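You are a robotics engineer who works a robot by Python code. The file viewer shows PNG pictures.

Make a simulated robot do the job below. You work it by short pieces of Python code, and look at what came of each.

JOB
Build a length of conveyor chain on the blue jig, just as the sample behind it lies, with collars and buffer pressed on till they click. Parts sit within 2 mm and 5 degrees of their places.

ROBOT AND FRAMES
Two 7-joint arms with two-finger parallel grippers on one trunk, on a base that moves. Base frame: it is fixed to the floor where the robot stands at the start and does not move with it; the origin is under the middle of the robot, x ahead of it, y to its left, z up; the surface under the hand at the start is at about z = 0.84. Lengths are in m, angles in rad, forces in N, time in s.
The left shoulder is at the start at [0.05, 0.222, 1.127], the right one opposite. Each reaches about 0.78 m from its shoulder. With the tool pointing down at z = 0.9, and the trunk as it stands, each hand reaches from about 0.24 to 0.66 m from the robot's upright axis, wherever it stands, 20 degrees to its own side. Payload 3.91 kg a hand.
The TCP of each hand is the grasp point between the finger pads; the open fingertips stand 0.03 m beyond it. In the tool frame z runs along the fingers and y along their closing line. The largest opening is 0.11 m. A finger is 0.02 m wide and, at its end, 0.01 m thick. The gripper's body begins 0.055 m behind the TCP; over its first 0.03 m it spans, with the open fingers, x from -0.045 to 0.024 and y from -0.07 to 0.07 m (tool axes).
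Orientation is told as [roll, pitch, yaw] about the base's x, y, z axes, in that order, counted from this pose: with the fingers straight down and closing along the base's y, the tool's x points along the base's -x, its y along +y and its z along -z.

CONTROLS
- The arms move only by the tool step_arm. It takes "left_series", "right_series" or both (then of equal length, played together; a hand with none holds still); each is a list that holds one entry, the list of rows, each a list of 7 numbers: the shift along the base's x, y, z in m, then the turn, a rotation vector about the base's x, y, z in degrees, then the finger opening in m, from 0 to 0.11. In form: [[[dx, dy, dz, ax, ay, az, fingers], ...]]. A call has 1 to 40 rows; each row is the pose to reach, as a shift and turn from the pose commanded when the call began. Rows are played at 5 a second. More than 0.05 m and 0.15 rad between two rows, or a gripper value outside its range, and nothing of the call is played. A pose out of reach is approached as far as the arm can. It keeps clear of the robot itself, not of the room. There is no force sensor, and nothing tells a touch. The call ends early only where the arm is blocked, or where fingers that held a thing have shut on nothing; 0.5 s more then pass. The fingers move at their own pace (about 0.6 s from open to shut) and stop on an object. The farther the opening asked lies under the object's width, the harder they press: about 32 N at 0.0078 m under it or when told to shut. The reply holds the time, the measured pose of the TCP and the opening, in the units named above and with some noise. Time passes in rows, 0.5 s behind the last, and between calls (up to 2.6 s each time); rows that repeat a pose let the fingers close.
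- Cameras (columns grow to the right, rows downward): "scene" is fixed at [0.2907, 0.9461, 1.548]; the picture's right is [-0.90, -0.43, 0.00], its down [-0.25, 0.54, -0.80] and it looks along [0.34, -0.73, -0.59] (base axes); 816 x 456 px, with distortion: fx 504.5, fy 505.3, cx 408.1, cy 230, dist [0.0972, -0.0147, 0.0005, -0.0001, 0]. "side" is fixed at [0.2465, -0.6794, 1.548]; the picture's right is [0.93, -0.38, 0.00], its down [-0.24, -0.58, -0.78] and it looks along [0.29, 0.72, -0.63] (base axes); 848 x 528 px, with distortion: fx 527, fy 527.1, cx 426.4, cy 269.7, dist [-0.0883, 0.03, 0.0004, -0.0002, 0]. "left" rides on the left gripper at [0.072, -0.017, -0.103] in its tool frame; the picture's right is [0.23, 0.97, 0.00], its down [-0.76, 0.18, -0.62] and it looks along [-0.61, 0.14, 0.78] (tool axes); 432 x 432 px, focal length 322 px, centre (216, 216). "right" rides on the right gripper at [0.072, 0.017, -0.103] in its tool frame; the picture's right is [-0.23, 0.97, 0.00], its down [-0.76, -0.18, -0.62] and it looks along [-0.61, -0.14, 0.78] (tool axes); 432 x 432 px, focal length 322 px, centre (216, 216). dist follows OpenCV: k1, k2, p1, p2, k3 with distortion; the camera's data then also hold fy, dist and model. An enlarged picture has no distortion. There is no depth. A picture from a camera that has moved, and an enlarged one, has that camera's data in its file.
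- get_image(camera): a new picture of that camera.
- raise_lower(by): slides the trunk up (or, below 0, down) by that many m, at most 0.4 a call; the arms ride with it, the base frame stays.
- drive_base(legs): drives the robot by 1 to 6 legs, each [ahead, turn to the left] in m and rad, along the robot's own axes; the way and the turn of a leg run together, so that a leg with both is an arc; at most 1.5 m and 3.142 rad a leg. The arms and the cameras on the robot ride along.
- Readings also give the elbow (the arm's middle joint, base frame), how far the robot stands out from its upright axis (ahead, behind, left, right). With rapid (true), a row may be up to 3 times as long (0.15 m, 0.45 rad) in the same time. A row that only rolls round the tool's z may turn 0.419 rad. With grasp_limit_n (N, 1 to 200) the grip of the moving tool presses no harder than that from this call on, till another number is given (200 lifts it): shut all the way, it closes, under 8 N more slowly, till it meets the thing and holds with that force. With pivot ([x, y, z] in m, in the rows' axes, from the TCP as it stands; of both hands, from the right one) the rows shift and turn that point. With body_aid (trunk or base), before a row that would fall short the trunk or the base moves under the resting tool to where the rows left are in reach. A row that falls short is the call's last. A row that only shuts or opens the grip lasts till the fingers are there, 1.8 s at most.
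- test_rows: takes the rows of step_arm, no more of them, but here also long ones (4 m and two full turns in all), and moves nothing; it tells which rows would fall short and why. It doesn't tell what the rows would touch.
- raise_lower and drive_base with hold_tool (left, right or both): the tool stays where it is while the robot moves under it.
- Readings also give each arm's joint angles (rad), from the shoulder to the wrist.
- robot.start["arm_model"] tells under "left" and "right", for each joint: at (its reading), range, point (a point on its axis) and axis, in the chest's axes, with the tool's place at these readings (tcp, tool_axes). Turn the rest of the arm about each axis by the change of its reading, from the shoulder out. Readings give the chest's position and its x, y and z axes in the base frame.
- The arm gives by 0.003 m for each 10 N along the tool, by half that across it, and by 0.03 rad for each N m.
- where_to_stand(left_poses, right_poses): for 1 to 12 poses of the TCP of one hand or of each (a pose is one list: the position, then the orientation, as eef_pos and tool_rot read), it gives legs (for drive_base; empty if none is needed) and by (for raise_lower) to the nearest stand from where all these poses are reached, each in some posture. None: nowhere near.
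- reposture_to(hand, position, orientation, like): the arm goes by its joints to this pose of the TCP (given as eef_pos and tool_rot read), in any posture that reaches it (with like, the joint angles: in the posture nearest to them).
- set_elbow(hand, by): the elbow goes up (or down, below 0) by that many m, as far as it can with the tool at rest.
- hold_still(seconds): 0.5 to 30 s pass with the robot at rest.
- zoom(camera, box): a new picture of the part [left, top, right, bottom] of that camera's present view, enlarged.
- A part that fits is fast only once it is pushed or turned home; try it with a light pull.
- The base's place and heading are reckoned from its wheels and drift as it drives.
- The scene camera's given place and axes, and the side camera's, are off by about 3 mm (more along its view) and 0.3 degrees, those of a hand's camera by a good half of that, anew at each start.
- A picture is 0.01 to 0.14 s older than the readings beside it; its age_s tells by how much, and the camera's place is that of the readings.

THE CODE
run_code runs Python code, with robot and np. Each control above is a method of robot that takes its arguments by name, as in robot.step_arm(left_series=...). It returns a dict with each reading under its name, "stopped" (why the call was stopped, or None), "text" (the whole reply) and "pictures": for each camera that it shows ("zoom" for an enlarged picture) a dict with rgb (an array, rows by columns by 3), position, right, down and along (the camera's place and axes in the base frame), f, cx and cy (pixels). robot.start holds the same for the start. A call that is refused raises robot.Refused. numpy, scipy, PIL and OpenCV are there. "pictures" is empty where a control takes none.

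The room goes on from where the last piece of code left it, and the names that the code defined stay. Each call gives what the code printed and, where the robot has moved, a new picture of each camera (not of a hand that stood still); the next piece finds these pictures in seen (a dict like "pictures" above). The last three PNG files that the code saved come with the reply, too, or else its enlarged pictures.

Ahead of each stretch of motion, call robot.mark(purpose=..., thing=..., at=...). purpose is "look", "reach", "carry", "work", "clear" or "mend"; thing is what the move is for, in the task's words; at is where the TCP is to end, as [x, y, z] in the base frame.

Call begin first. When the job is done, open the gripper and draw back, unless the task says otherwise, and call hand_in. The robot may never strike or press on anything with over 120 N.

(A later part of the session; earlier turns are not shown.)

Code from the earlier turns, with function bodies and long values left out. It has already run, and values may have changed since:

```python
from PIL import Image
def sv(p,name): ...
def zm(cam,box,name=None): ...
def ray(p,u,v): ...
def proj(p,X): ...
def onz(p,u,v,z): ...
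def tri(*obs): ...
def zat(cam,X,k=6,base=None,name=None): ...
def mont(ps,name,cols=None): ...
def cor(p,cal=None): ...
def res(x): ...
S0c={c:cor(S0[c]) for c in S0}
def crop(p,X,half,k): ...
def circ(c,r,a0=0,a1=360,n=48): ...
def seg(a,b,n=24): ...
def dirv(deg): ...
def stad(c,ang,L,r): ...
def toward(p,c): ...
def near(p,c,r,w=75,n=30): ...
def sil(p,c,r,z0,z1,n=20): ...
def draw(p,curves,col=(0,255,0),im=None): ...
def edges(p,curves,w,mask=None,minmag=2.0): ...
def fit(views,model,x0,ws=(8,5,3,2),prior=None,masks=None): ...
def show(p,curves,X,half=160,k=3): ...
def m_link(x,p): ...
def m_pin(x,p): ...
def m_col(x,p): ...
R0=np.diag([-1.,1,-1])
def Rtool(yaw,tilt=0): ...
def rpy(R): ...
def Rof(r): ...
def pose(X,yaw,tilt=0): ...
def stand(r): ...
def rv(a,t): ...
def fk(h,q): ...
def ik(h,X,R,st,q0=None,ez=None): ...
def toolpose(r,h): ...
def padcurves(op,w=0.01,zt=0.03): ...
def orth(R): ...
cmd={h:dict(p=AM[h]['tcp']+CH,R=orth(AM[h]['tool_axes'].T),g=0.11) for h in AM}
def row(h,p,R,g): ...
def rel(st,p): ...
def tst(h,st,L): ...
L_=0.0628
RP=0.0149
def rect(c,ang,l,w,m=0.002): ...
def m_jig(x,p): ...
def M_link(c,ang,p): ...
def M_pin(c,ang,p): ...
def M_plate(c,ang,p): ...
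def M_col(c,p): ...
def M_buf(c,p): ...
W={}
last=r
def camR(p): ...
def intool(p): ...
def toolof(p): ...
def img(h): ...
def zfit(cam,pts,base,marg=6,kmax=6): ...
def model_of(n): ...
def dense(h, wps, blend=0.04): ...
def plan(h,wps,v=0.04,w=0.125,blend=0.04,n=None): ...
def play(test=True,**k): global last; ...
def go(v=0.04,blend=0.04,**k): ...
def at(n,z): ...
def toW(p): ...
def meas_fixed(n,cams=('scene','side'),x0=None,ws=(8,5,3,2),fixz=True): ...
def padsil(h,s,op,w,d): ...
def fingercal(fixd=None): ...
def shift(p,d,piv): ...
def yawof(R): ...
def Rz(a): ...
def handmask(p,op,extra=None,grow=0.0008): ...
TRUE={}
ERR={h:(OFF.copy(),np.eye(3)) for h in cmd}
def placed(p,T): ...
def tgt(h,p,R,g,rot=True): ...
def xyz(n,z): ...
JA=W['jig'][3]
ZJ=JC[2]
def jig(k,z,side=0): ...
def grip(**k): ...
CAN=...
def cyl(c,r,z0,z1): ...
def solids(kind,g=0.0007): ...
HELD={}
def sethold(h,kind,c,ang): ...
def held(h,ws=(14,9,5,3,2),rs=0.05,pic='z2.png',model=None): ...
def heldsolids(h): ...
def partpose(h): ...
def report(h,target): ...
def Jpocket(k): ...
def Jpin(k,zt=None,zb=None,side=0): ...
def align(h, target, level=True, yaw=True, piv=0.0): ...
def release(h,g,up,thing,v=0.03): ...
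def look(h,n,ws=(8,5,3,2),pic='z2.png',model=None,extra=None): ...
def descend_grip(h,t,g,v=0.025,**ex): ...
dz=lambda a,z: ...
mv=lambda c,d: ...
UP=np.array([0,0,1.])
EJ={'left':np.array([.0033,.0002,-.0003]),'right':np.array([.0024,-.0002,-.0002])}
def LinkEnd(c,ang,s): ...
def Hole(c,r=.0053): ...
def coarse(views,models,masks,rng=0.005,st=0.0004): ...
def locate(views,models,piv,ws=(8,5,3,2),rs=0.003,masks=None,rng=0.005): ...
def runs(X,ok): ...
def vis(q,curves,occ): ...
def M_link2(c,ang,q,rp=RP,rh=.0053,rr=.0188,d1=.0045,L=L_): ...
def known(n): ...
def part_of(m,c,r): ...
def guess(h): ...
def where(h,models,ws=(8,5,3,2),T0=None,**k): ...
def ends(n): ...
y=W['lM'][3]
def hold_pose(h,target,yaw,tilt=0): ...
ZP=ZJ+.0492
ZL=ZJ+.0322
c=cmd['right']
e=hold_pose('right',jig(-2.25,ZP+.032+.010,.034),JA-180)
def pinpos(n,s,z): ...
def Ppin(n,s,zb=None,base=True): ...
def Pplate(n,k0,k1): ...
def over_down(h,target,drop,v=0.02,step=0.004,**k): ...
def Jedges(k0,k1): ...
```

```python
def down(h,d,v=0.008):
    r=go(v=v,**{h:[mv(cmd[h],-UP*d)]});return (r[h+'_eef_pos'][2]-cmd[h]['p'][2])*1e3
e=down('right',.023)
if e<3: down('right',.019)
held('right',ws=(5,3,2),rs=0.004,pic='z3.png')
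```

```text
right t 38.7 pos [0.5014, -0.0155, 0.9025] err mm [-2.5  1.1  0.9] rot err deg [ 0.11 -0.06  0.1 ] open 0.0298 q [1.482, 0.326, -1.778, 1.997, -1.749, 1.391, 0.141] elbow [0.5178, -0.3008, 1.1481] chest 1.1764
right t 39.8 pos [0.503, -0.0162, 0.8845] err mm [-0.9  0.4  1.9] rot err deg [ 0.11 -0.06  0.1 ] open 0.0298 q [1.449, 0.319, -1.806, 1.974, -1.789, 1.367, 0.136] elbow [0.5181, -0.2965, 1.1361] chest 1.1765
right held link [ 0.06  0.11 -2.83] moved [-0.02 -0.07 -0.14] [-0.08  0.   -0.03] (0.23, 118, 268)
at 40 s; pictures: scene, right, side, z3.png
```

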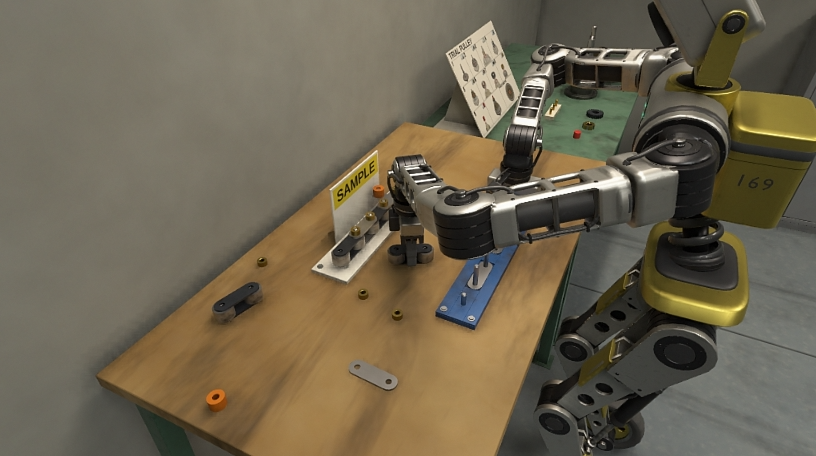

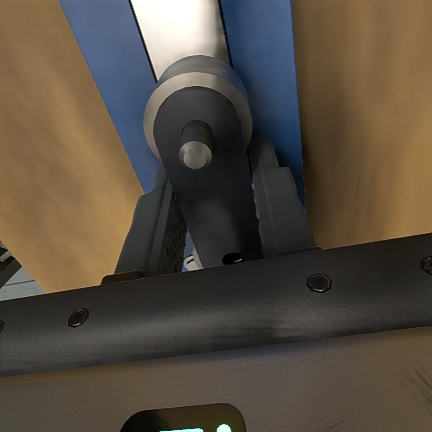

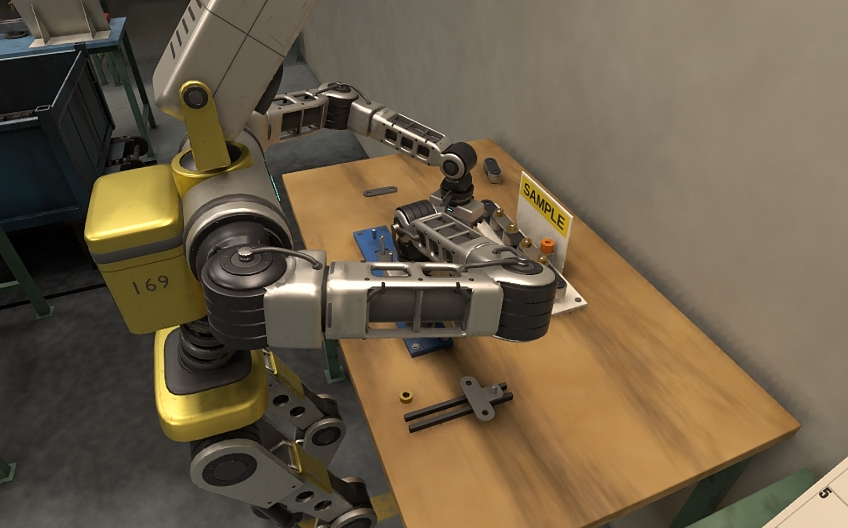

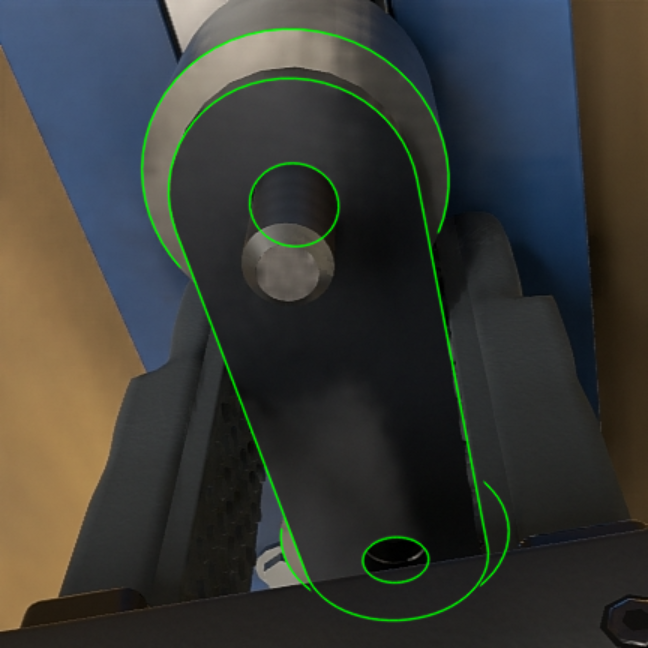

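```python
release('right',.05,.065,'right inner link')
W['lR']=np.r_[jig(-2,ZL),JA]
def lugc(z): return np.r_[(W['lug'][:3]+dirv(W['lug'][3]-90)*.015)[:2],z]
ERR['right']=(np.array([.0035,-.0015,-.0015]),np.eye(3));y=W['lug'][3]-180
robot.mark(purpose='reach',thing='top plate with the lug',at=tgt('right',lugc(.884),R0,0)[0].tolist())
go(right=[tgt('right',lugc(.95),Rtool(y),.08),tgt('right',lugc(.902),Rtool(y),.08)])
held('left',ws=(8,5,3,2),rs=0.004,pic=None)
ERR['left']=(EJ['left'],Rz(-.25))
robot.mark(purpose='carry',thing='middle inner link',at=hold_pose('left',jig(0,ZL),JA-180)[0].tolist())
c=cmd['left'];e=hold_pose('left',jig(-.15,ZP+.032+.010,.040),JA-180)
go(left=[(np.r_[c['p'][:2],e[0][2]+.005],Rz(-15)@c['R'],c['g']),e],blend=.04)
held('left',ws=(5,3,2),rs=0.004,pic='z3.png')
where('left',[Ppin('pL',-1),Pplate('pL',-1.1,1)],extra=heldsolids('left'));report('left',jig(0,ZL))
```

```text
right t 41.4 pos [0.5016, -0.0143, 0.9478] err mm [-2.3  2.3  0.2] rot err deg [ 0.11 -0.06  0.1 ] open 0.0499 q [1.555, 0.339, -1.691, 2.032, -1.639, 1.464, 0.143] elbow [0.5198, -0.3021, 1.1703] chest 1.1764
right t 43.6 pos [0.5401, -0.2189, 0.8995] err mm [ 0.3  1.8 -1. ] rot err deg [ 0.23 -0.06  0.11] open 0.0798 q [1.506, 1.014, -1.819, 2.124, -1.761, 1.33, -0.419] elbow [0.4041, -0.4632, 1.1601] chest 1.1778
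left held link [ 0.25 -0.15 -1.5 ] moved [-0.15  0.25 -1.  ] [0.08 0.01 0.  ] (0.24, 127, 268)
left t 47.9 pos [0.5446, 0.0994, 0.9444] err mm [-1.5 -0.3  0.6] rot err deg [ 0.06  0.17 -0.09] open 0.0296 q [1.536, 0.623, -1.669, 2.046, 1.491, -1.48, -0.168] elbow [0.486, 0.382, 1.1619] chest 1.1737
left held link [ 0.19 -0.12 -1.32] moved [ 0.03 -0.07  0.18] [ 0.03  0.01 -0.  ] (0.24, 131, 268)
left true [0.5422 0.0985 0.9443] [  0.1    0.18 -90.92] fit (0.24, 185, 306) step [-0.6 -1.   0.2] read-true [3.  0.8 0.5] -0.48 cmd-true [ 3.9  1.2 -0.5] [-0.18  0.1  -0.43]
part - target: across 39.42 along -10.49 up 59.01 mm; axis up [-0.09 -0.29] yaw 0.18
at 48 s; pictures: scene, right, left, side, z3.png, z1.png
```

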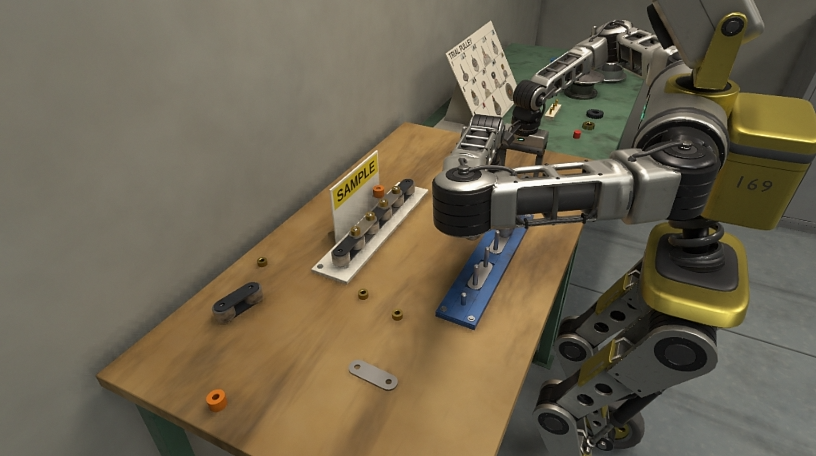

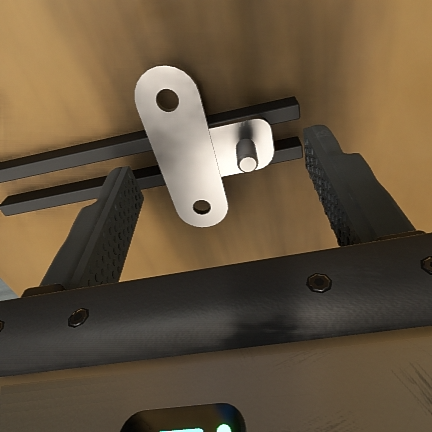

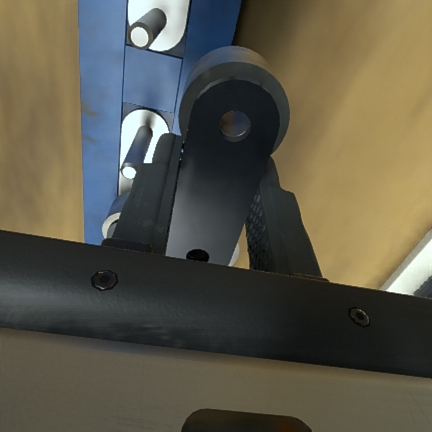

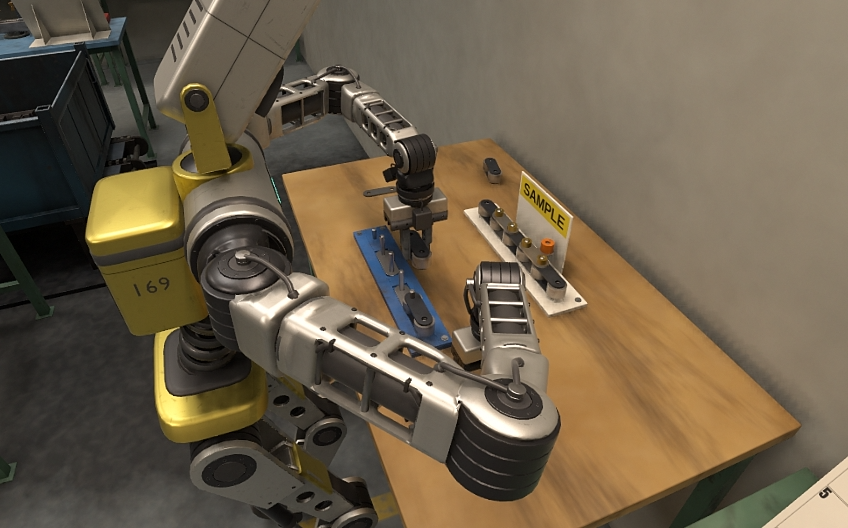

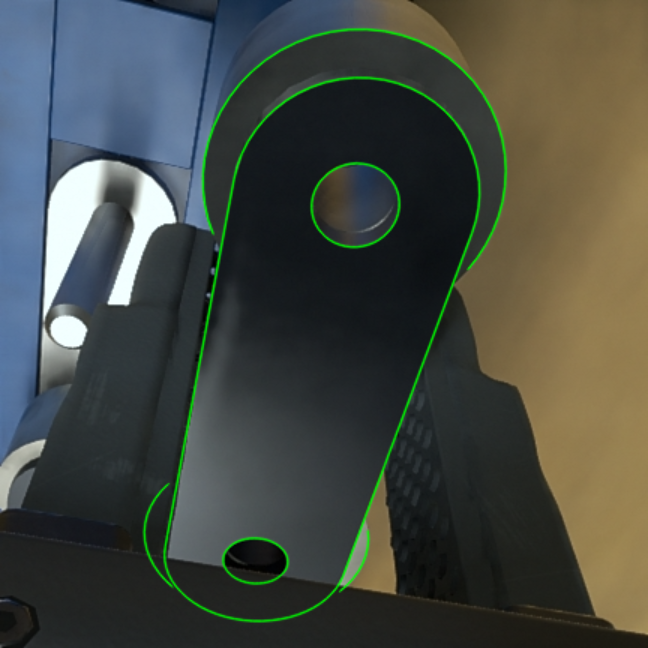

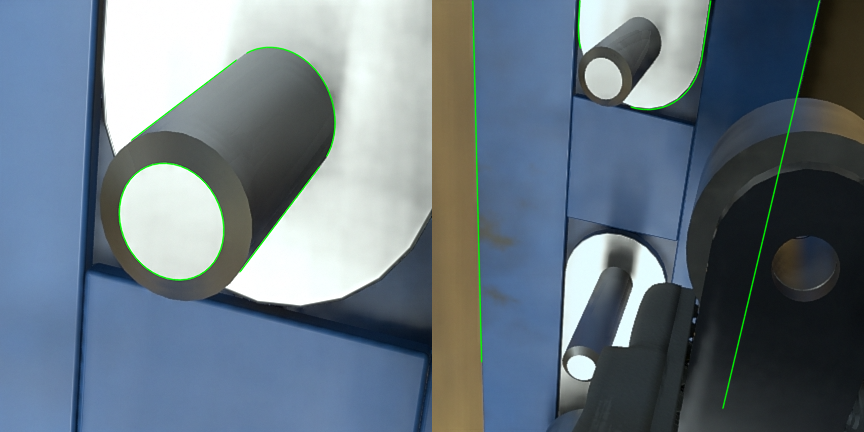

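```python
where('left',[Ppin('pL',-1),Ppin('pR',1),Pplate('pL',-1.1,1)],extra=heldsolids('left'));report('left',jig(0,ZL))
mid=(pinpos('pL',-1,0)+pinpos('pR',1,0))/2
r=over_down('left',mid+UP*(ZP+.032+.007),.014,level=False)
e=(r['left_eef_pos'][2]-cmd['left']['p'][2])*1e3
if e<3: down('left',.0425,v=.01)
held('left',ws=(5,3,2),rs=0.004,pic='z3.png')
sv(zat('side',jig(-.5,.88),k=4,base=S0c['side']),'z2.png')
```

```text
left true [0.5418 0.0981 0.9432] [  0.16   0.32 -91.13] fit (0.39, 247, 425) step [-0.4 -0.5 -1.1] read-true [3.4 1.3 1.6] -0.27 cmd-true [4.3 1.6 0.6] [-0.31  0.16 -0.22]
part - target: across 39.06 along -10.96 up 57.90 mm; axis up [-0.15 -0.42] yaw -0.03
left t 49.7 pos [0.5059, 0.1115, 0.9273] err mm [-1.2  0.2 -0.6] rot err deg [-0.05  0.17 -0.12] open 0.0296 q [1.497, 0.684, -1.717, 2.197, 1.412, -1.45, -0.068] elbow [0.4732, 0.3937, 1.1572] chest 1.1768
left t 51.3 pos [0.5056, 0.1107, 0.8853] err mm [-1.5 -0.6 -0.1] rot err deg [0.12 0.05 0.05] open 0.0296 q [1.41, 0.67, -1.777, 2.155, 1.293, -1.391, -0.072] elbow [0.4718, 0.3901, 1.1314] chest 1.1768
left held link [ 0.21 -0.14 -1.52] moved [-0.02  0.03 -0.2 ] [ 0.08  0.04 -0.01] (0.26, 119, 268)
at 51 s; pictures: scene, left, side, z1.png, z3.png, z2.png
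```

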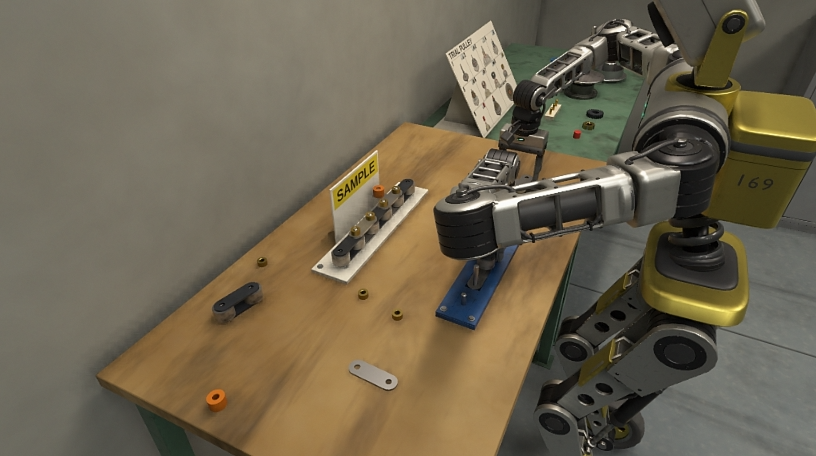

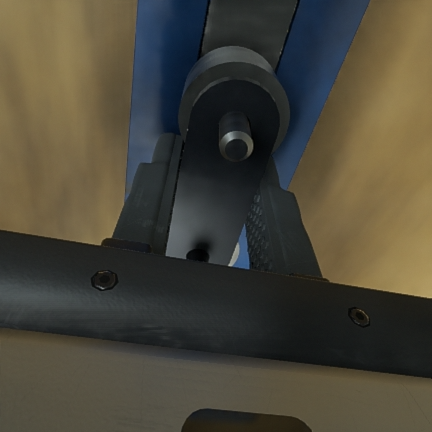

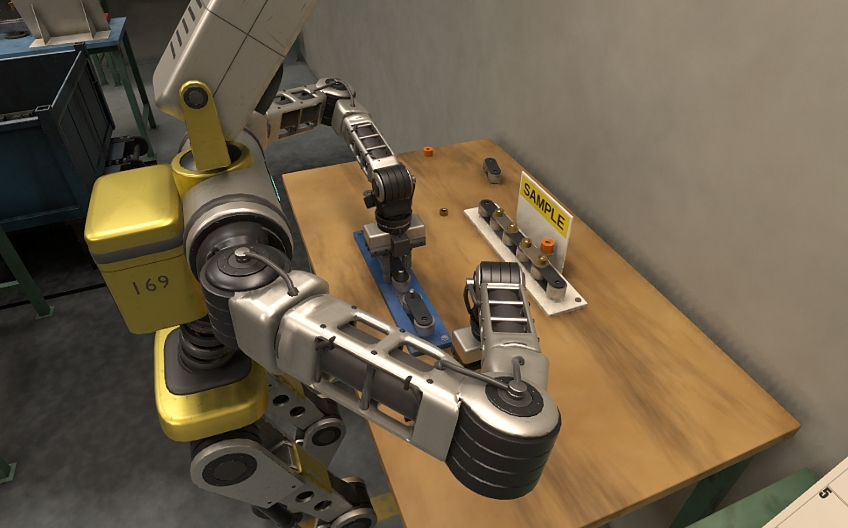

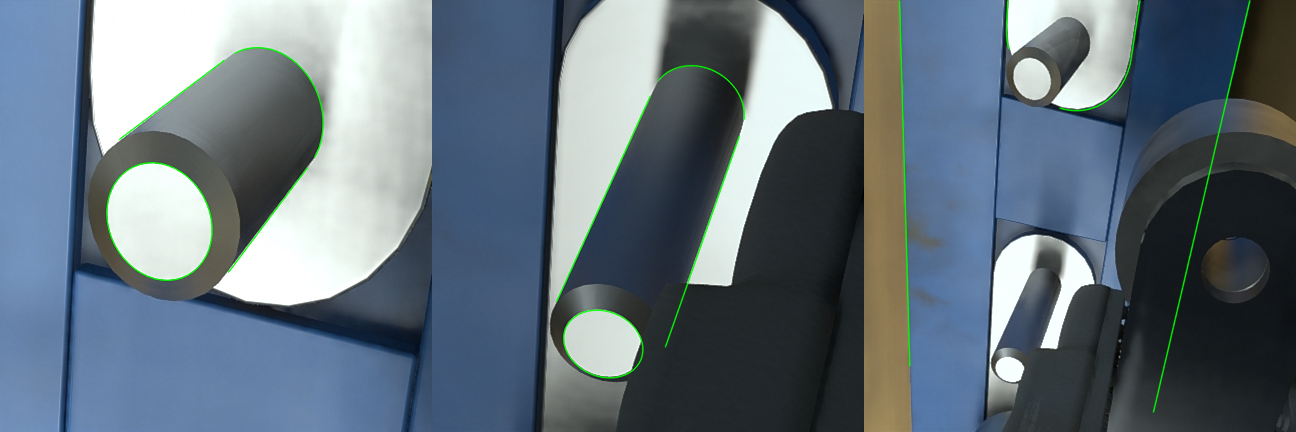

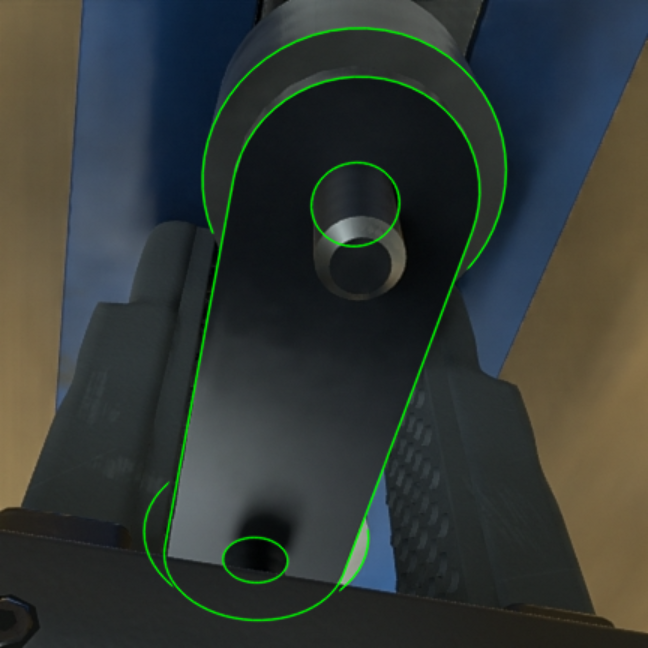

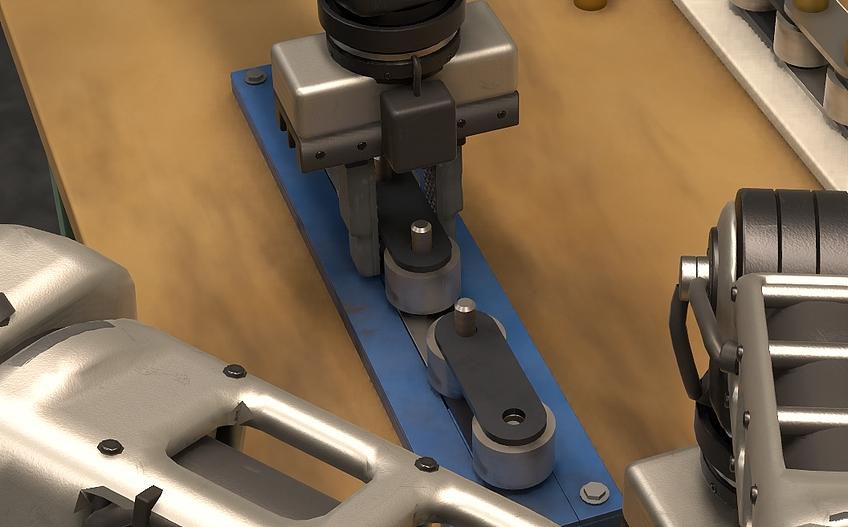

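```python
release('left',.05,.06,'middle inner link')
W['lM']=np.r_[jig(0,ZL),JA]
ERR['left']=(np.array([.0045,0,-.001]),Rz(-.2))
robot.mark(purpose='reach',thing='collar',at=tgt('left',xyz('colB',.873),R0,0)[0].tolist())
go(left=[tgt('left',xyz('colB',.955),Rtool(-33),.042),tgt('left',xyz('colB',.897),Rtool(-30),.042)])
def M_lug(c,ang,q,tab=.045):
    c=np.array(c,float);n=dirv(ang-90);d=dirv(ang);pc=c+n*.031
    cs=M_plate(c,ang,q)+[seg(c+n*.017+s*d*.0136,c+n*.036+s*d*.0136,12) for s in(1,-1)]+[seg(c+n*tab-d*.005,c+n*tab+d*.005,8)]
    return vis(q,cs,[cyl(pc,.0056,c[2],c[2]+.017)])+[circ(pc+UP*.017,.0034),near(q,pc,.005)]
def known(n):
    if n in('lM','lR','lL'): return lambda q:M_link2(W[n][:3],W[n][3],q)
    if n=='lug': return lambda q:M_lug(W[n][:3],W[n][3],q)
    return lambda q:model_of(n)(W[n],q)
where('right',[known('lug')]+ends('lug'))
T=TRUE['right'];p=cor(zat('scene',lugc(.865),base=S0c['scene']));q=crop(p,lugc(.865),130,3.5);Image.fromarray(draw(q,[c@T[1].T+T[0] for c in padcurves(.0815,.0098)]+known('lug')(q))).save('z2.png')
```

```text
left t 53.0 pos [0.506, 0.1105, 0.945] err mm [-1.1 -0.8 -0.4] rot err deg [0.12 0.05 0.05] open 0.05 q [1.531, 0.688, -1.689, 2.206, 1.461, -1.477, -0.068] elbow [0.4727, 0.3968, 1.165] chest 1.1775
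left t 55.9 pos [0.6154, 0.3396, 0.8952] err mm [-1.  -0.5 -0.8] rot err deg [ 0.22 -0.19 -0.22] open 0.0439 q [1.431, 1.134, -1.693, 1.728, 1.468, -1.335, 0.079] elbow [0.3765, 0.4846, 1.1557] chest 1.1775
right true [ 0.5376 -0.2186  0.9011] [  0.18  -0.15 -90.88] fit (0.25, 452, 488) step [ 1.2  0.7 -0.9] read-true [ 3.3 -1.  -0. ] -0.06 cmd-true [ 2.3 -2.2 -0.6] [ 0.16  0.18 -0.16]
at 56 s; pictures: scene, left, side, z1.png, z2.png
```

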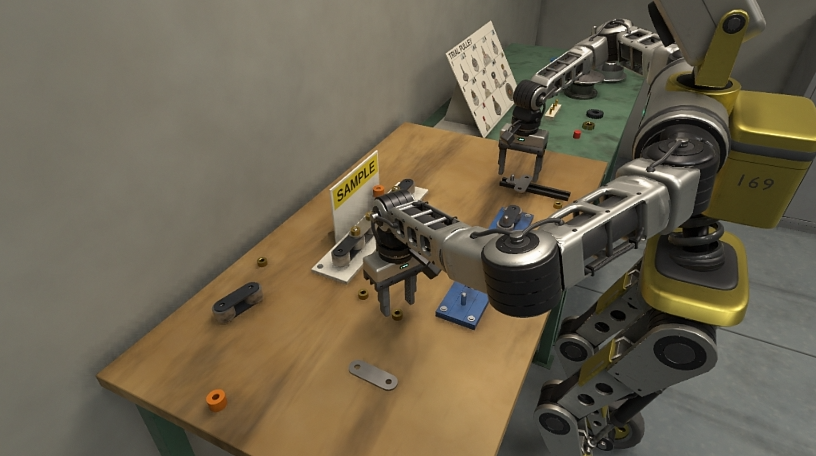

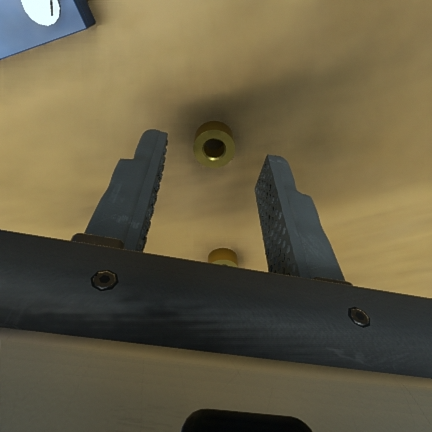

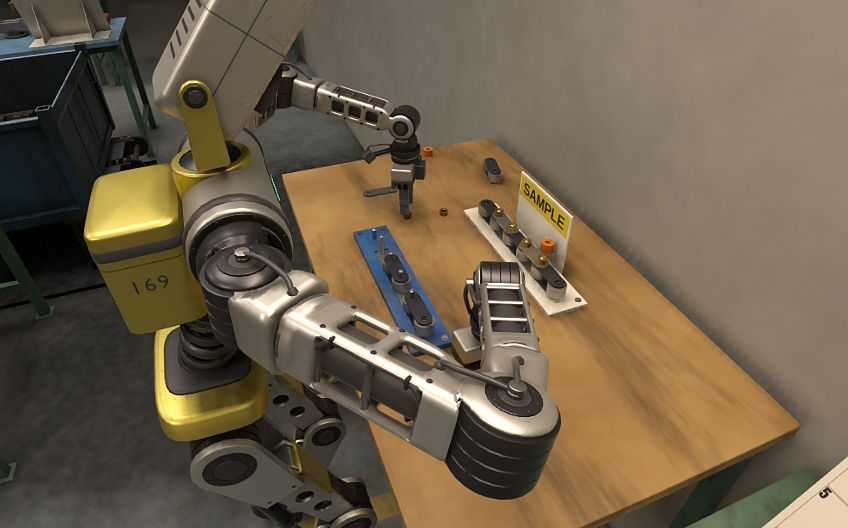

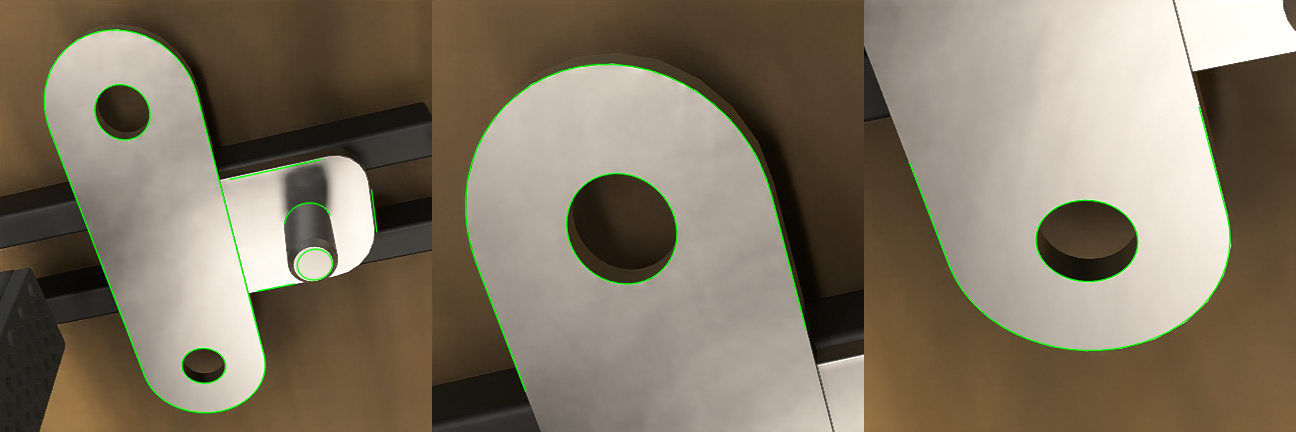

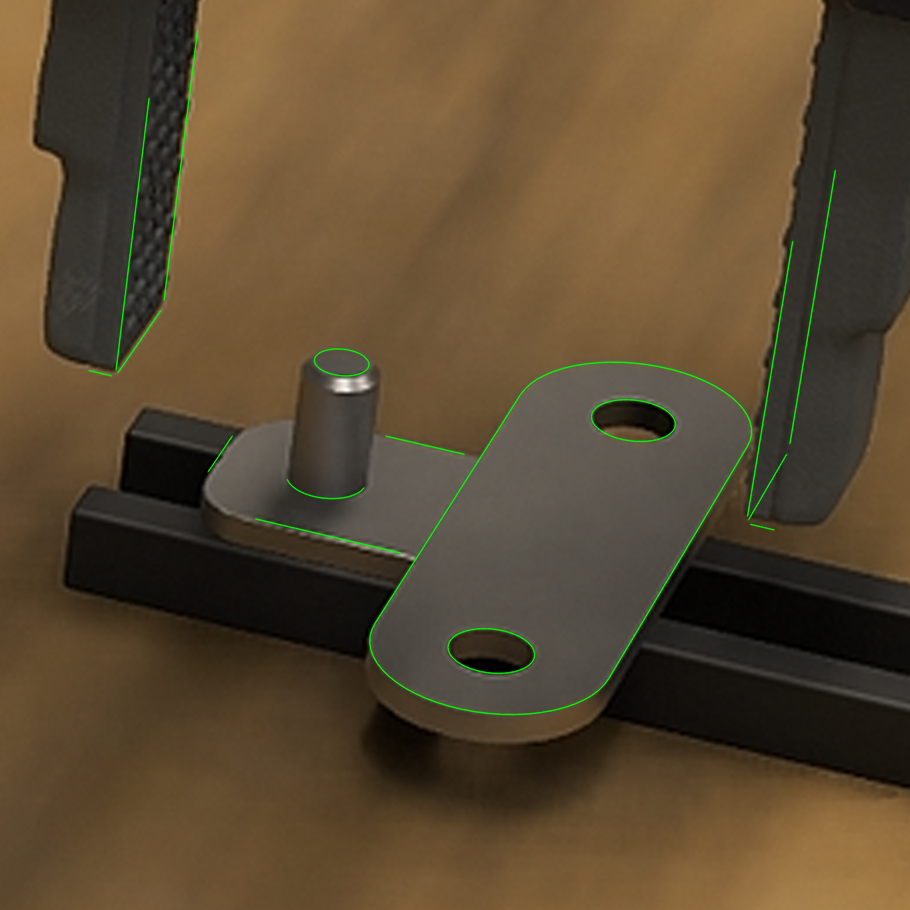

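```python
y=W['lug'][3]-180
robot.mark(purpose='reach',thing='top plate with the lug',at=tgt('right',lugc(.8833),R0,0)[0].tolist())
go(v=.012,right=[tgt('right',lugc(.8833)-[.0002,0,0],Rtool(y),.072)])
where('right',[known('lug')]+ends('lug'))
T=TRUE['right'];p=cor(zat('scene',lugc(.865),base=S0c['scene']));q=crop(p,lugc(.865),130,3.5);Image.fromarray(draw(q,[c@T[1].T+T[0] for c in padcurves(.0737,.0098)])).save('z2.png')
print(TRUE['right'][0]-lugc(.8835))
```

```text
right t 56.8 pos [0.5373, -0.2221, 0.8833] err mm [-1.1 -0.7  0.6] rot err deg [ 0.23 -0.06  0.27] open 0.0721 q [1.47, 1.012, -1.834, 2.11, -1.801, 1.299, -0.419] elbow [0.4036, -0.4625, 1.1554] chest 1.1775
right true [ 0.5356 -0.2199  0.8839] [  0.3   -0.16 -90.88] fit (0.26, 451, 487) step [-0.5 -0.7  0.6] read-true [ 3.1 -0.7 -0.4] -0.14 cmd-true [ 2.8 -1.5 -1.2] [ 0.16  0.3  -0.32]
[-0.0007 -0.0007  0.0004]
at 57 s; pictures: scene, right, side, z1.png, z2.png
```

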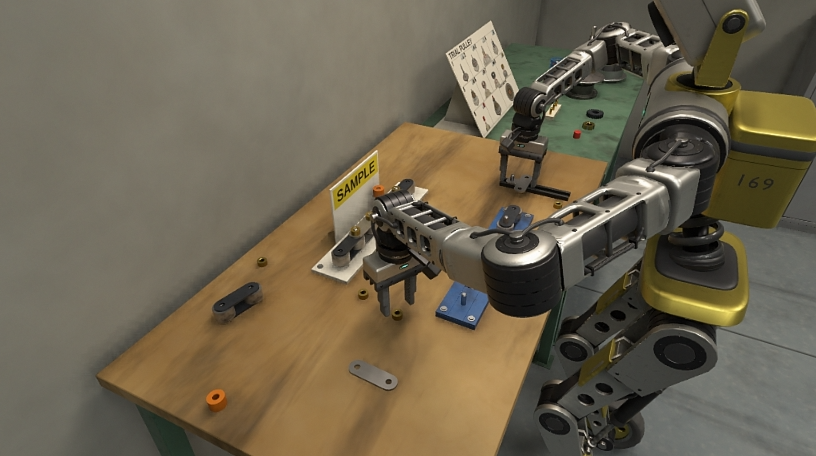

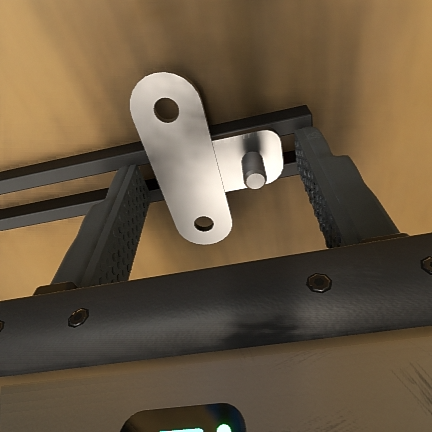

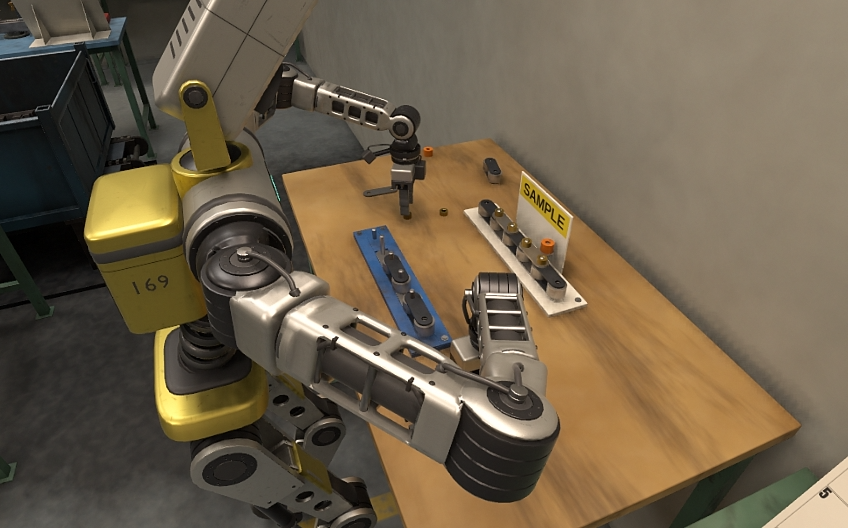

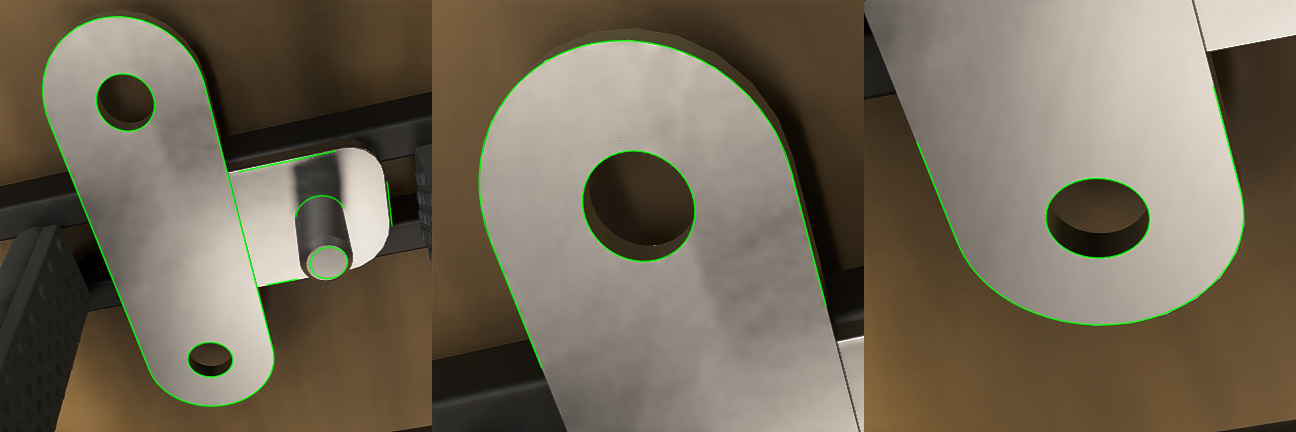

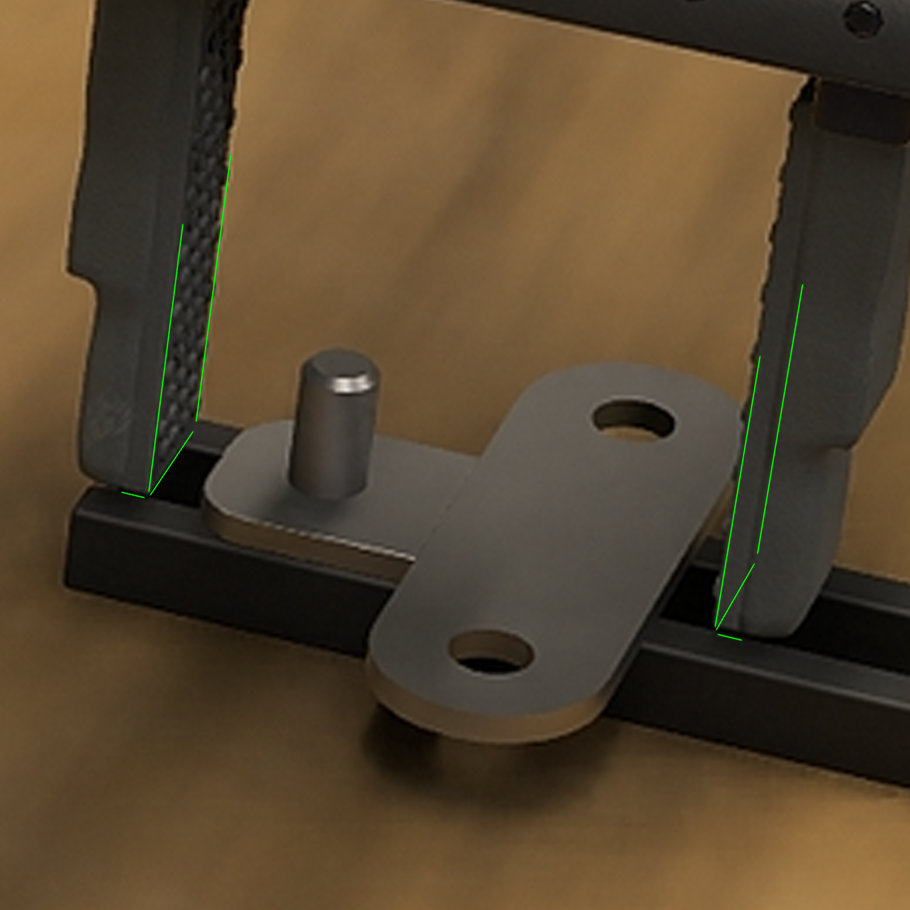

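```python
c=cmd['right'];a_=mv(c,[.0004,.0004,-.0006])
play(right=[a_,(a_[0],a_[1],.05)])
CAN['lug']=lambda q:M_lug(np.zeros(3),90,q,.0446)
_solids=solids
def solids(kind,g=.0007):
    if kind=='lug': return _solids('plate')+[np.array([[x,y,z] for x in(0,.0455) for y in(-.0143,.0143) for z in(-.004,0)]),cyl((.031,0),.0057,0,.017)]
    return _solids(kind,g)
sethold('right','lug',W['lug'][:3],W['lug'][3]);held('right',ws=(5,3,2),rs=.02,pic='z2.png')
assert .056<last['right_opening']<.061
ERR['right']=(np.array([.003,-.0006,-.0008]),Rz(-.1));ZK=ZL+.004
robot.mark(purpose='carry',thing='top plate with the lug',at=hold_pose('right',jig(-1,ZK),JA-180)[0].tolist())
c=cmd['right'];e=hold_pose('right',jig(-1.3,ZP+.004+.009,.012),JA-180)
go(right=[(np.r_[c['p'][:2],e[0][2]+.012],c['R'],c['g']),(e[0]+[0,-.06,.008],e[1],e[2]),e],blend=.04)
held('right',ws=(5,3,2),rs=.02,pic='z3.png')
```

```text
right t 57.6 pos [0.5391, -0.2203, 0.8835] err mm [0.3 0.7 1.4] rot err deg [ 0.23 -0.01 -0.25] open 0.0597 q [1.468, 1.009, -1.834, 2.108, -1.803, 1.299, -0.407] elbow [0.4075, -0.4645, 1.1541] chest 1.1775
right held lug [  0.38 -14.88  25.79] moved [ 0.46  0.42 -0.56] [ 0.19 -0.5  -0.43] (0.26, 268, 307)
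right t 60.1 pos [0.5302, 0.0276, 0.9406] err mm [-0.9  0.7 -1. ] rot err deg [ 0.23 -0.01 -0.24] open 0.0597 q [1.552, 0.192, -1.703, 1.819, -1.623, 1.442, 0.087] elbow [0.5264, -0.2614, 1.1661] chest 1.1778
right held lug [  0.4  -14.89  25.75] moved [ 0.01 -0.02 -0.04] [-0.02  0.05  0.03] (0.24, 256, 307)
at 60 s; pictures: scene, right, side, z2.png, z3.png
```

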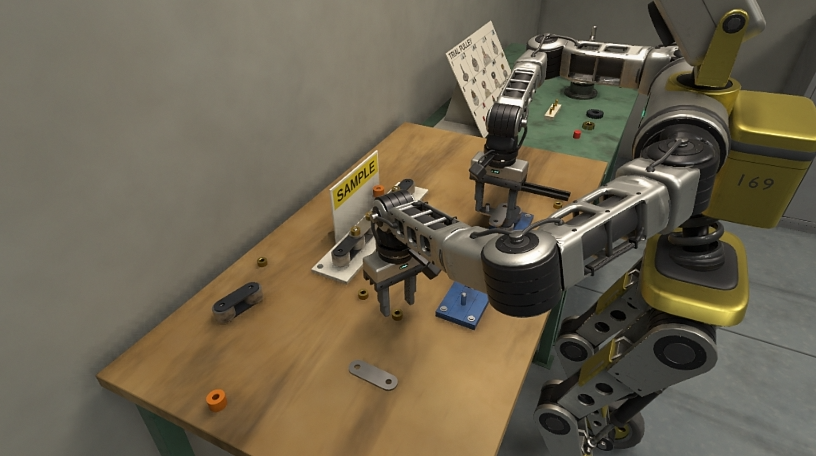

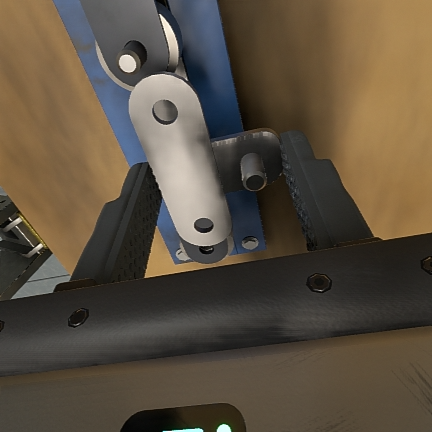

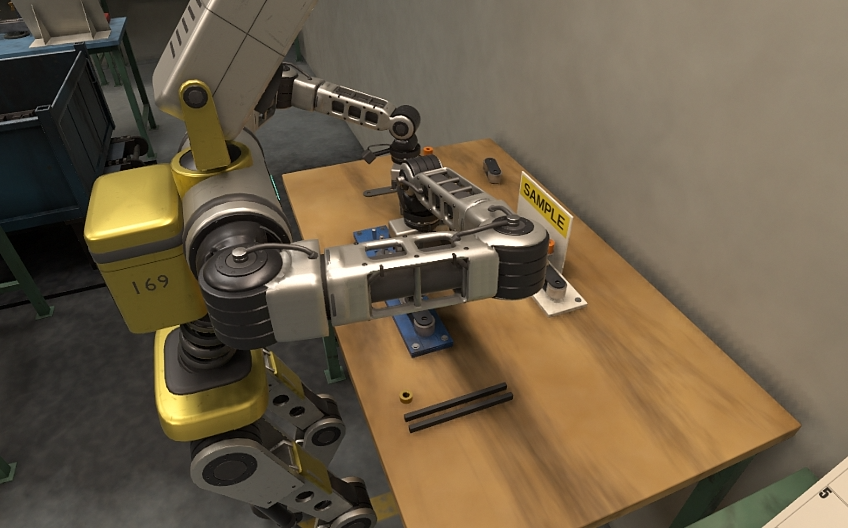

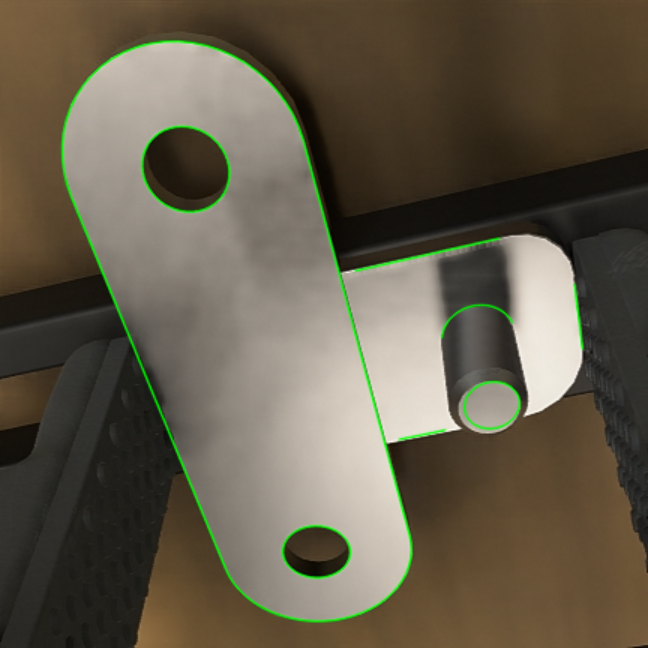

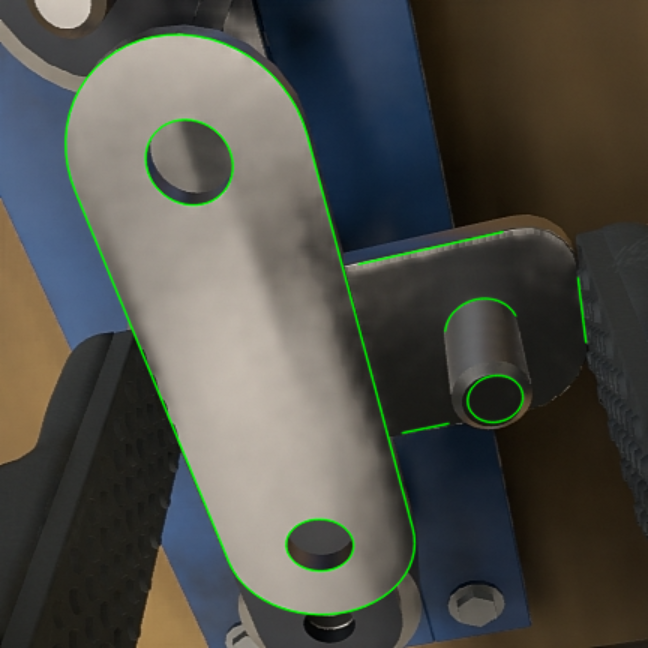

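```python
def Ptop(k,side=0,zt=None):
    zt=ZP if zt is None else zt
    def m(q):
        c=jig(k,zt,side);return [circ(c,.0034),circ(c-UP*.0016,.005)]+sil(q,c,.005,zt-.012,zt-.003,10)
    return m
def Jout(k0=-3.17,k1=3.17): return lambda q:Jedges(k0,k1)(q)+[seg(jig(k,ZJ,s*.02),jig(k,ZJ,s*.038),12) for k in(k0,k1) if abs(k)>3.1 for s in(1,-1)]
def Lend(n,k):
    return lambda q:vis(q,part_of(known(n),jig(k,ZL),.035)(q),[cyl(jig(k,0),.006,ZL,ZP)])
where('right',[Ptop(-.5),Lend('lM',-.5),Jout(-3.174,0)],extra=heldsolids('right'));report('right',jig(-1,ZK))
c,R=partpose('right');p=cor(zat('scene',c,base=S0c['scene']));q=crop(p,c-UP*.01,130,3.5);Image.fromarray(draw(q,M_plate(c,JA,q)+[circ(jig(k,ZP),.0034) for k in(-.5,-1.5)])).save('z2.png')
```

```text
right true [0.5272 0.0273 0.9409] [  0.    -0.07 -91.38] fit (0.24, 225, 334) step [-0.9 -0.2 -1.5] read-true [3.  0.7 0.4] -0.14 cmd-true [ 3.9 -0.4  0.7] [0.07 0.   0.18]
part - target: across 11.11 along -18.98 up 24.57 mm; axis up [0.75 0.06] yaw -0.04
at 60 s; pictures: z1.png, z2.png
```

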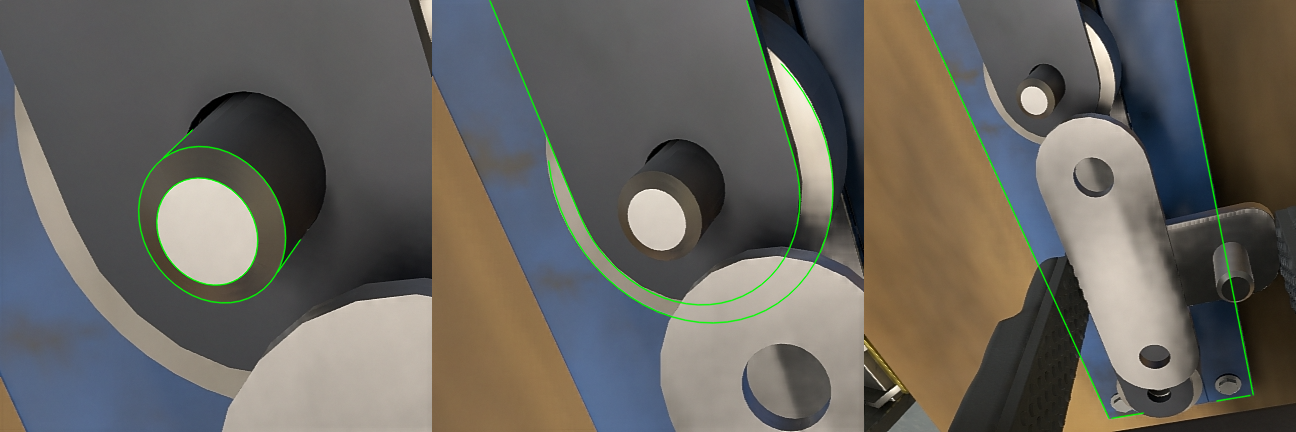

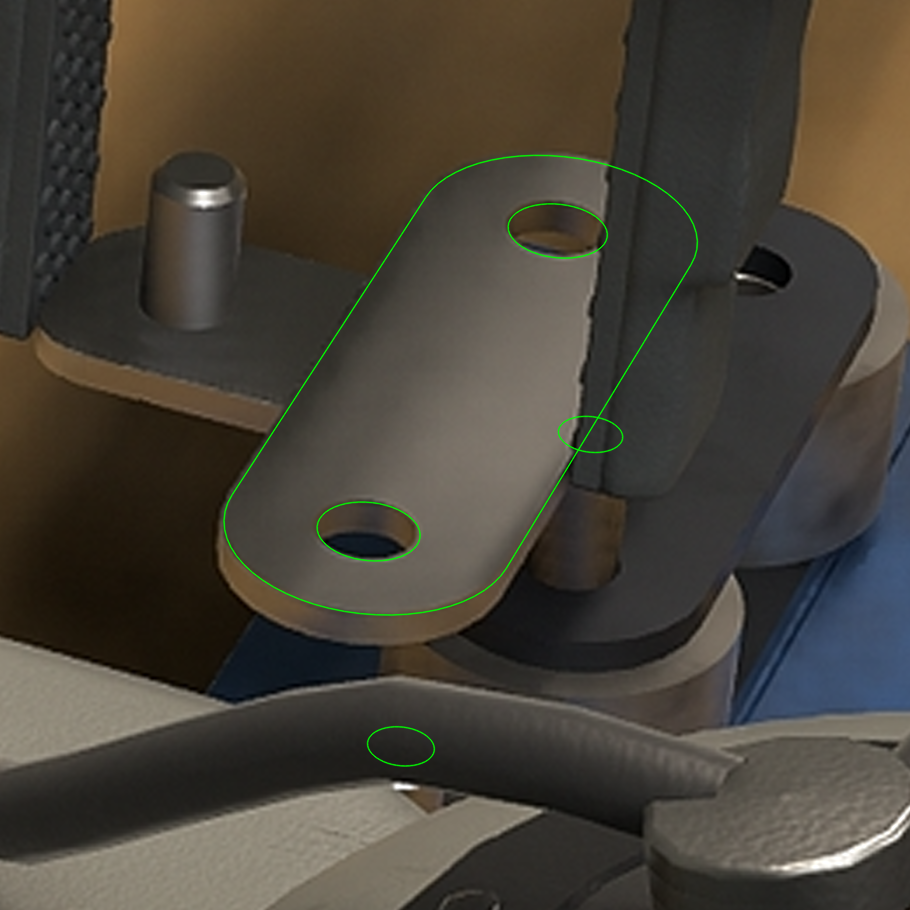

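```python
r=over_down('right',jig(-1,ZP+.004+.006),.011,v=.015)
held('right',ws=(5,3,2),rs=.02,pic='z3.png')
```

```text
right t 61.8 pos [0.5189, 0.0476, 0.9284] err mm [-1.1  1.6 -0.8] rot err deg [-0.18  0.24  0.18] open 0.0597 q [1.529, 0.12, -1.723, 1.792, -1.655, 1.429, 0.129] elbow [0.5277, -0.2371, 1.162] chest 1.1778
right held lug [  0.41 -14.87  25.72] moved [-0.02 -0.01 -0.02] [-0.04  0.06 -0.01] (0.25, 268, 307)
at 62 s; pictures: scene, right, side, z3.png
```

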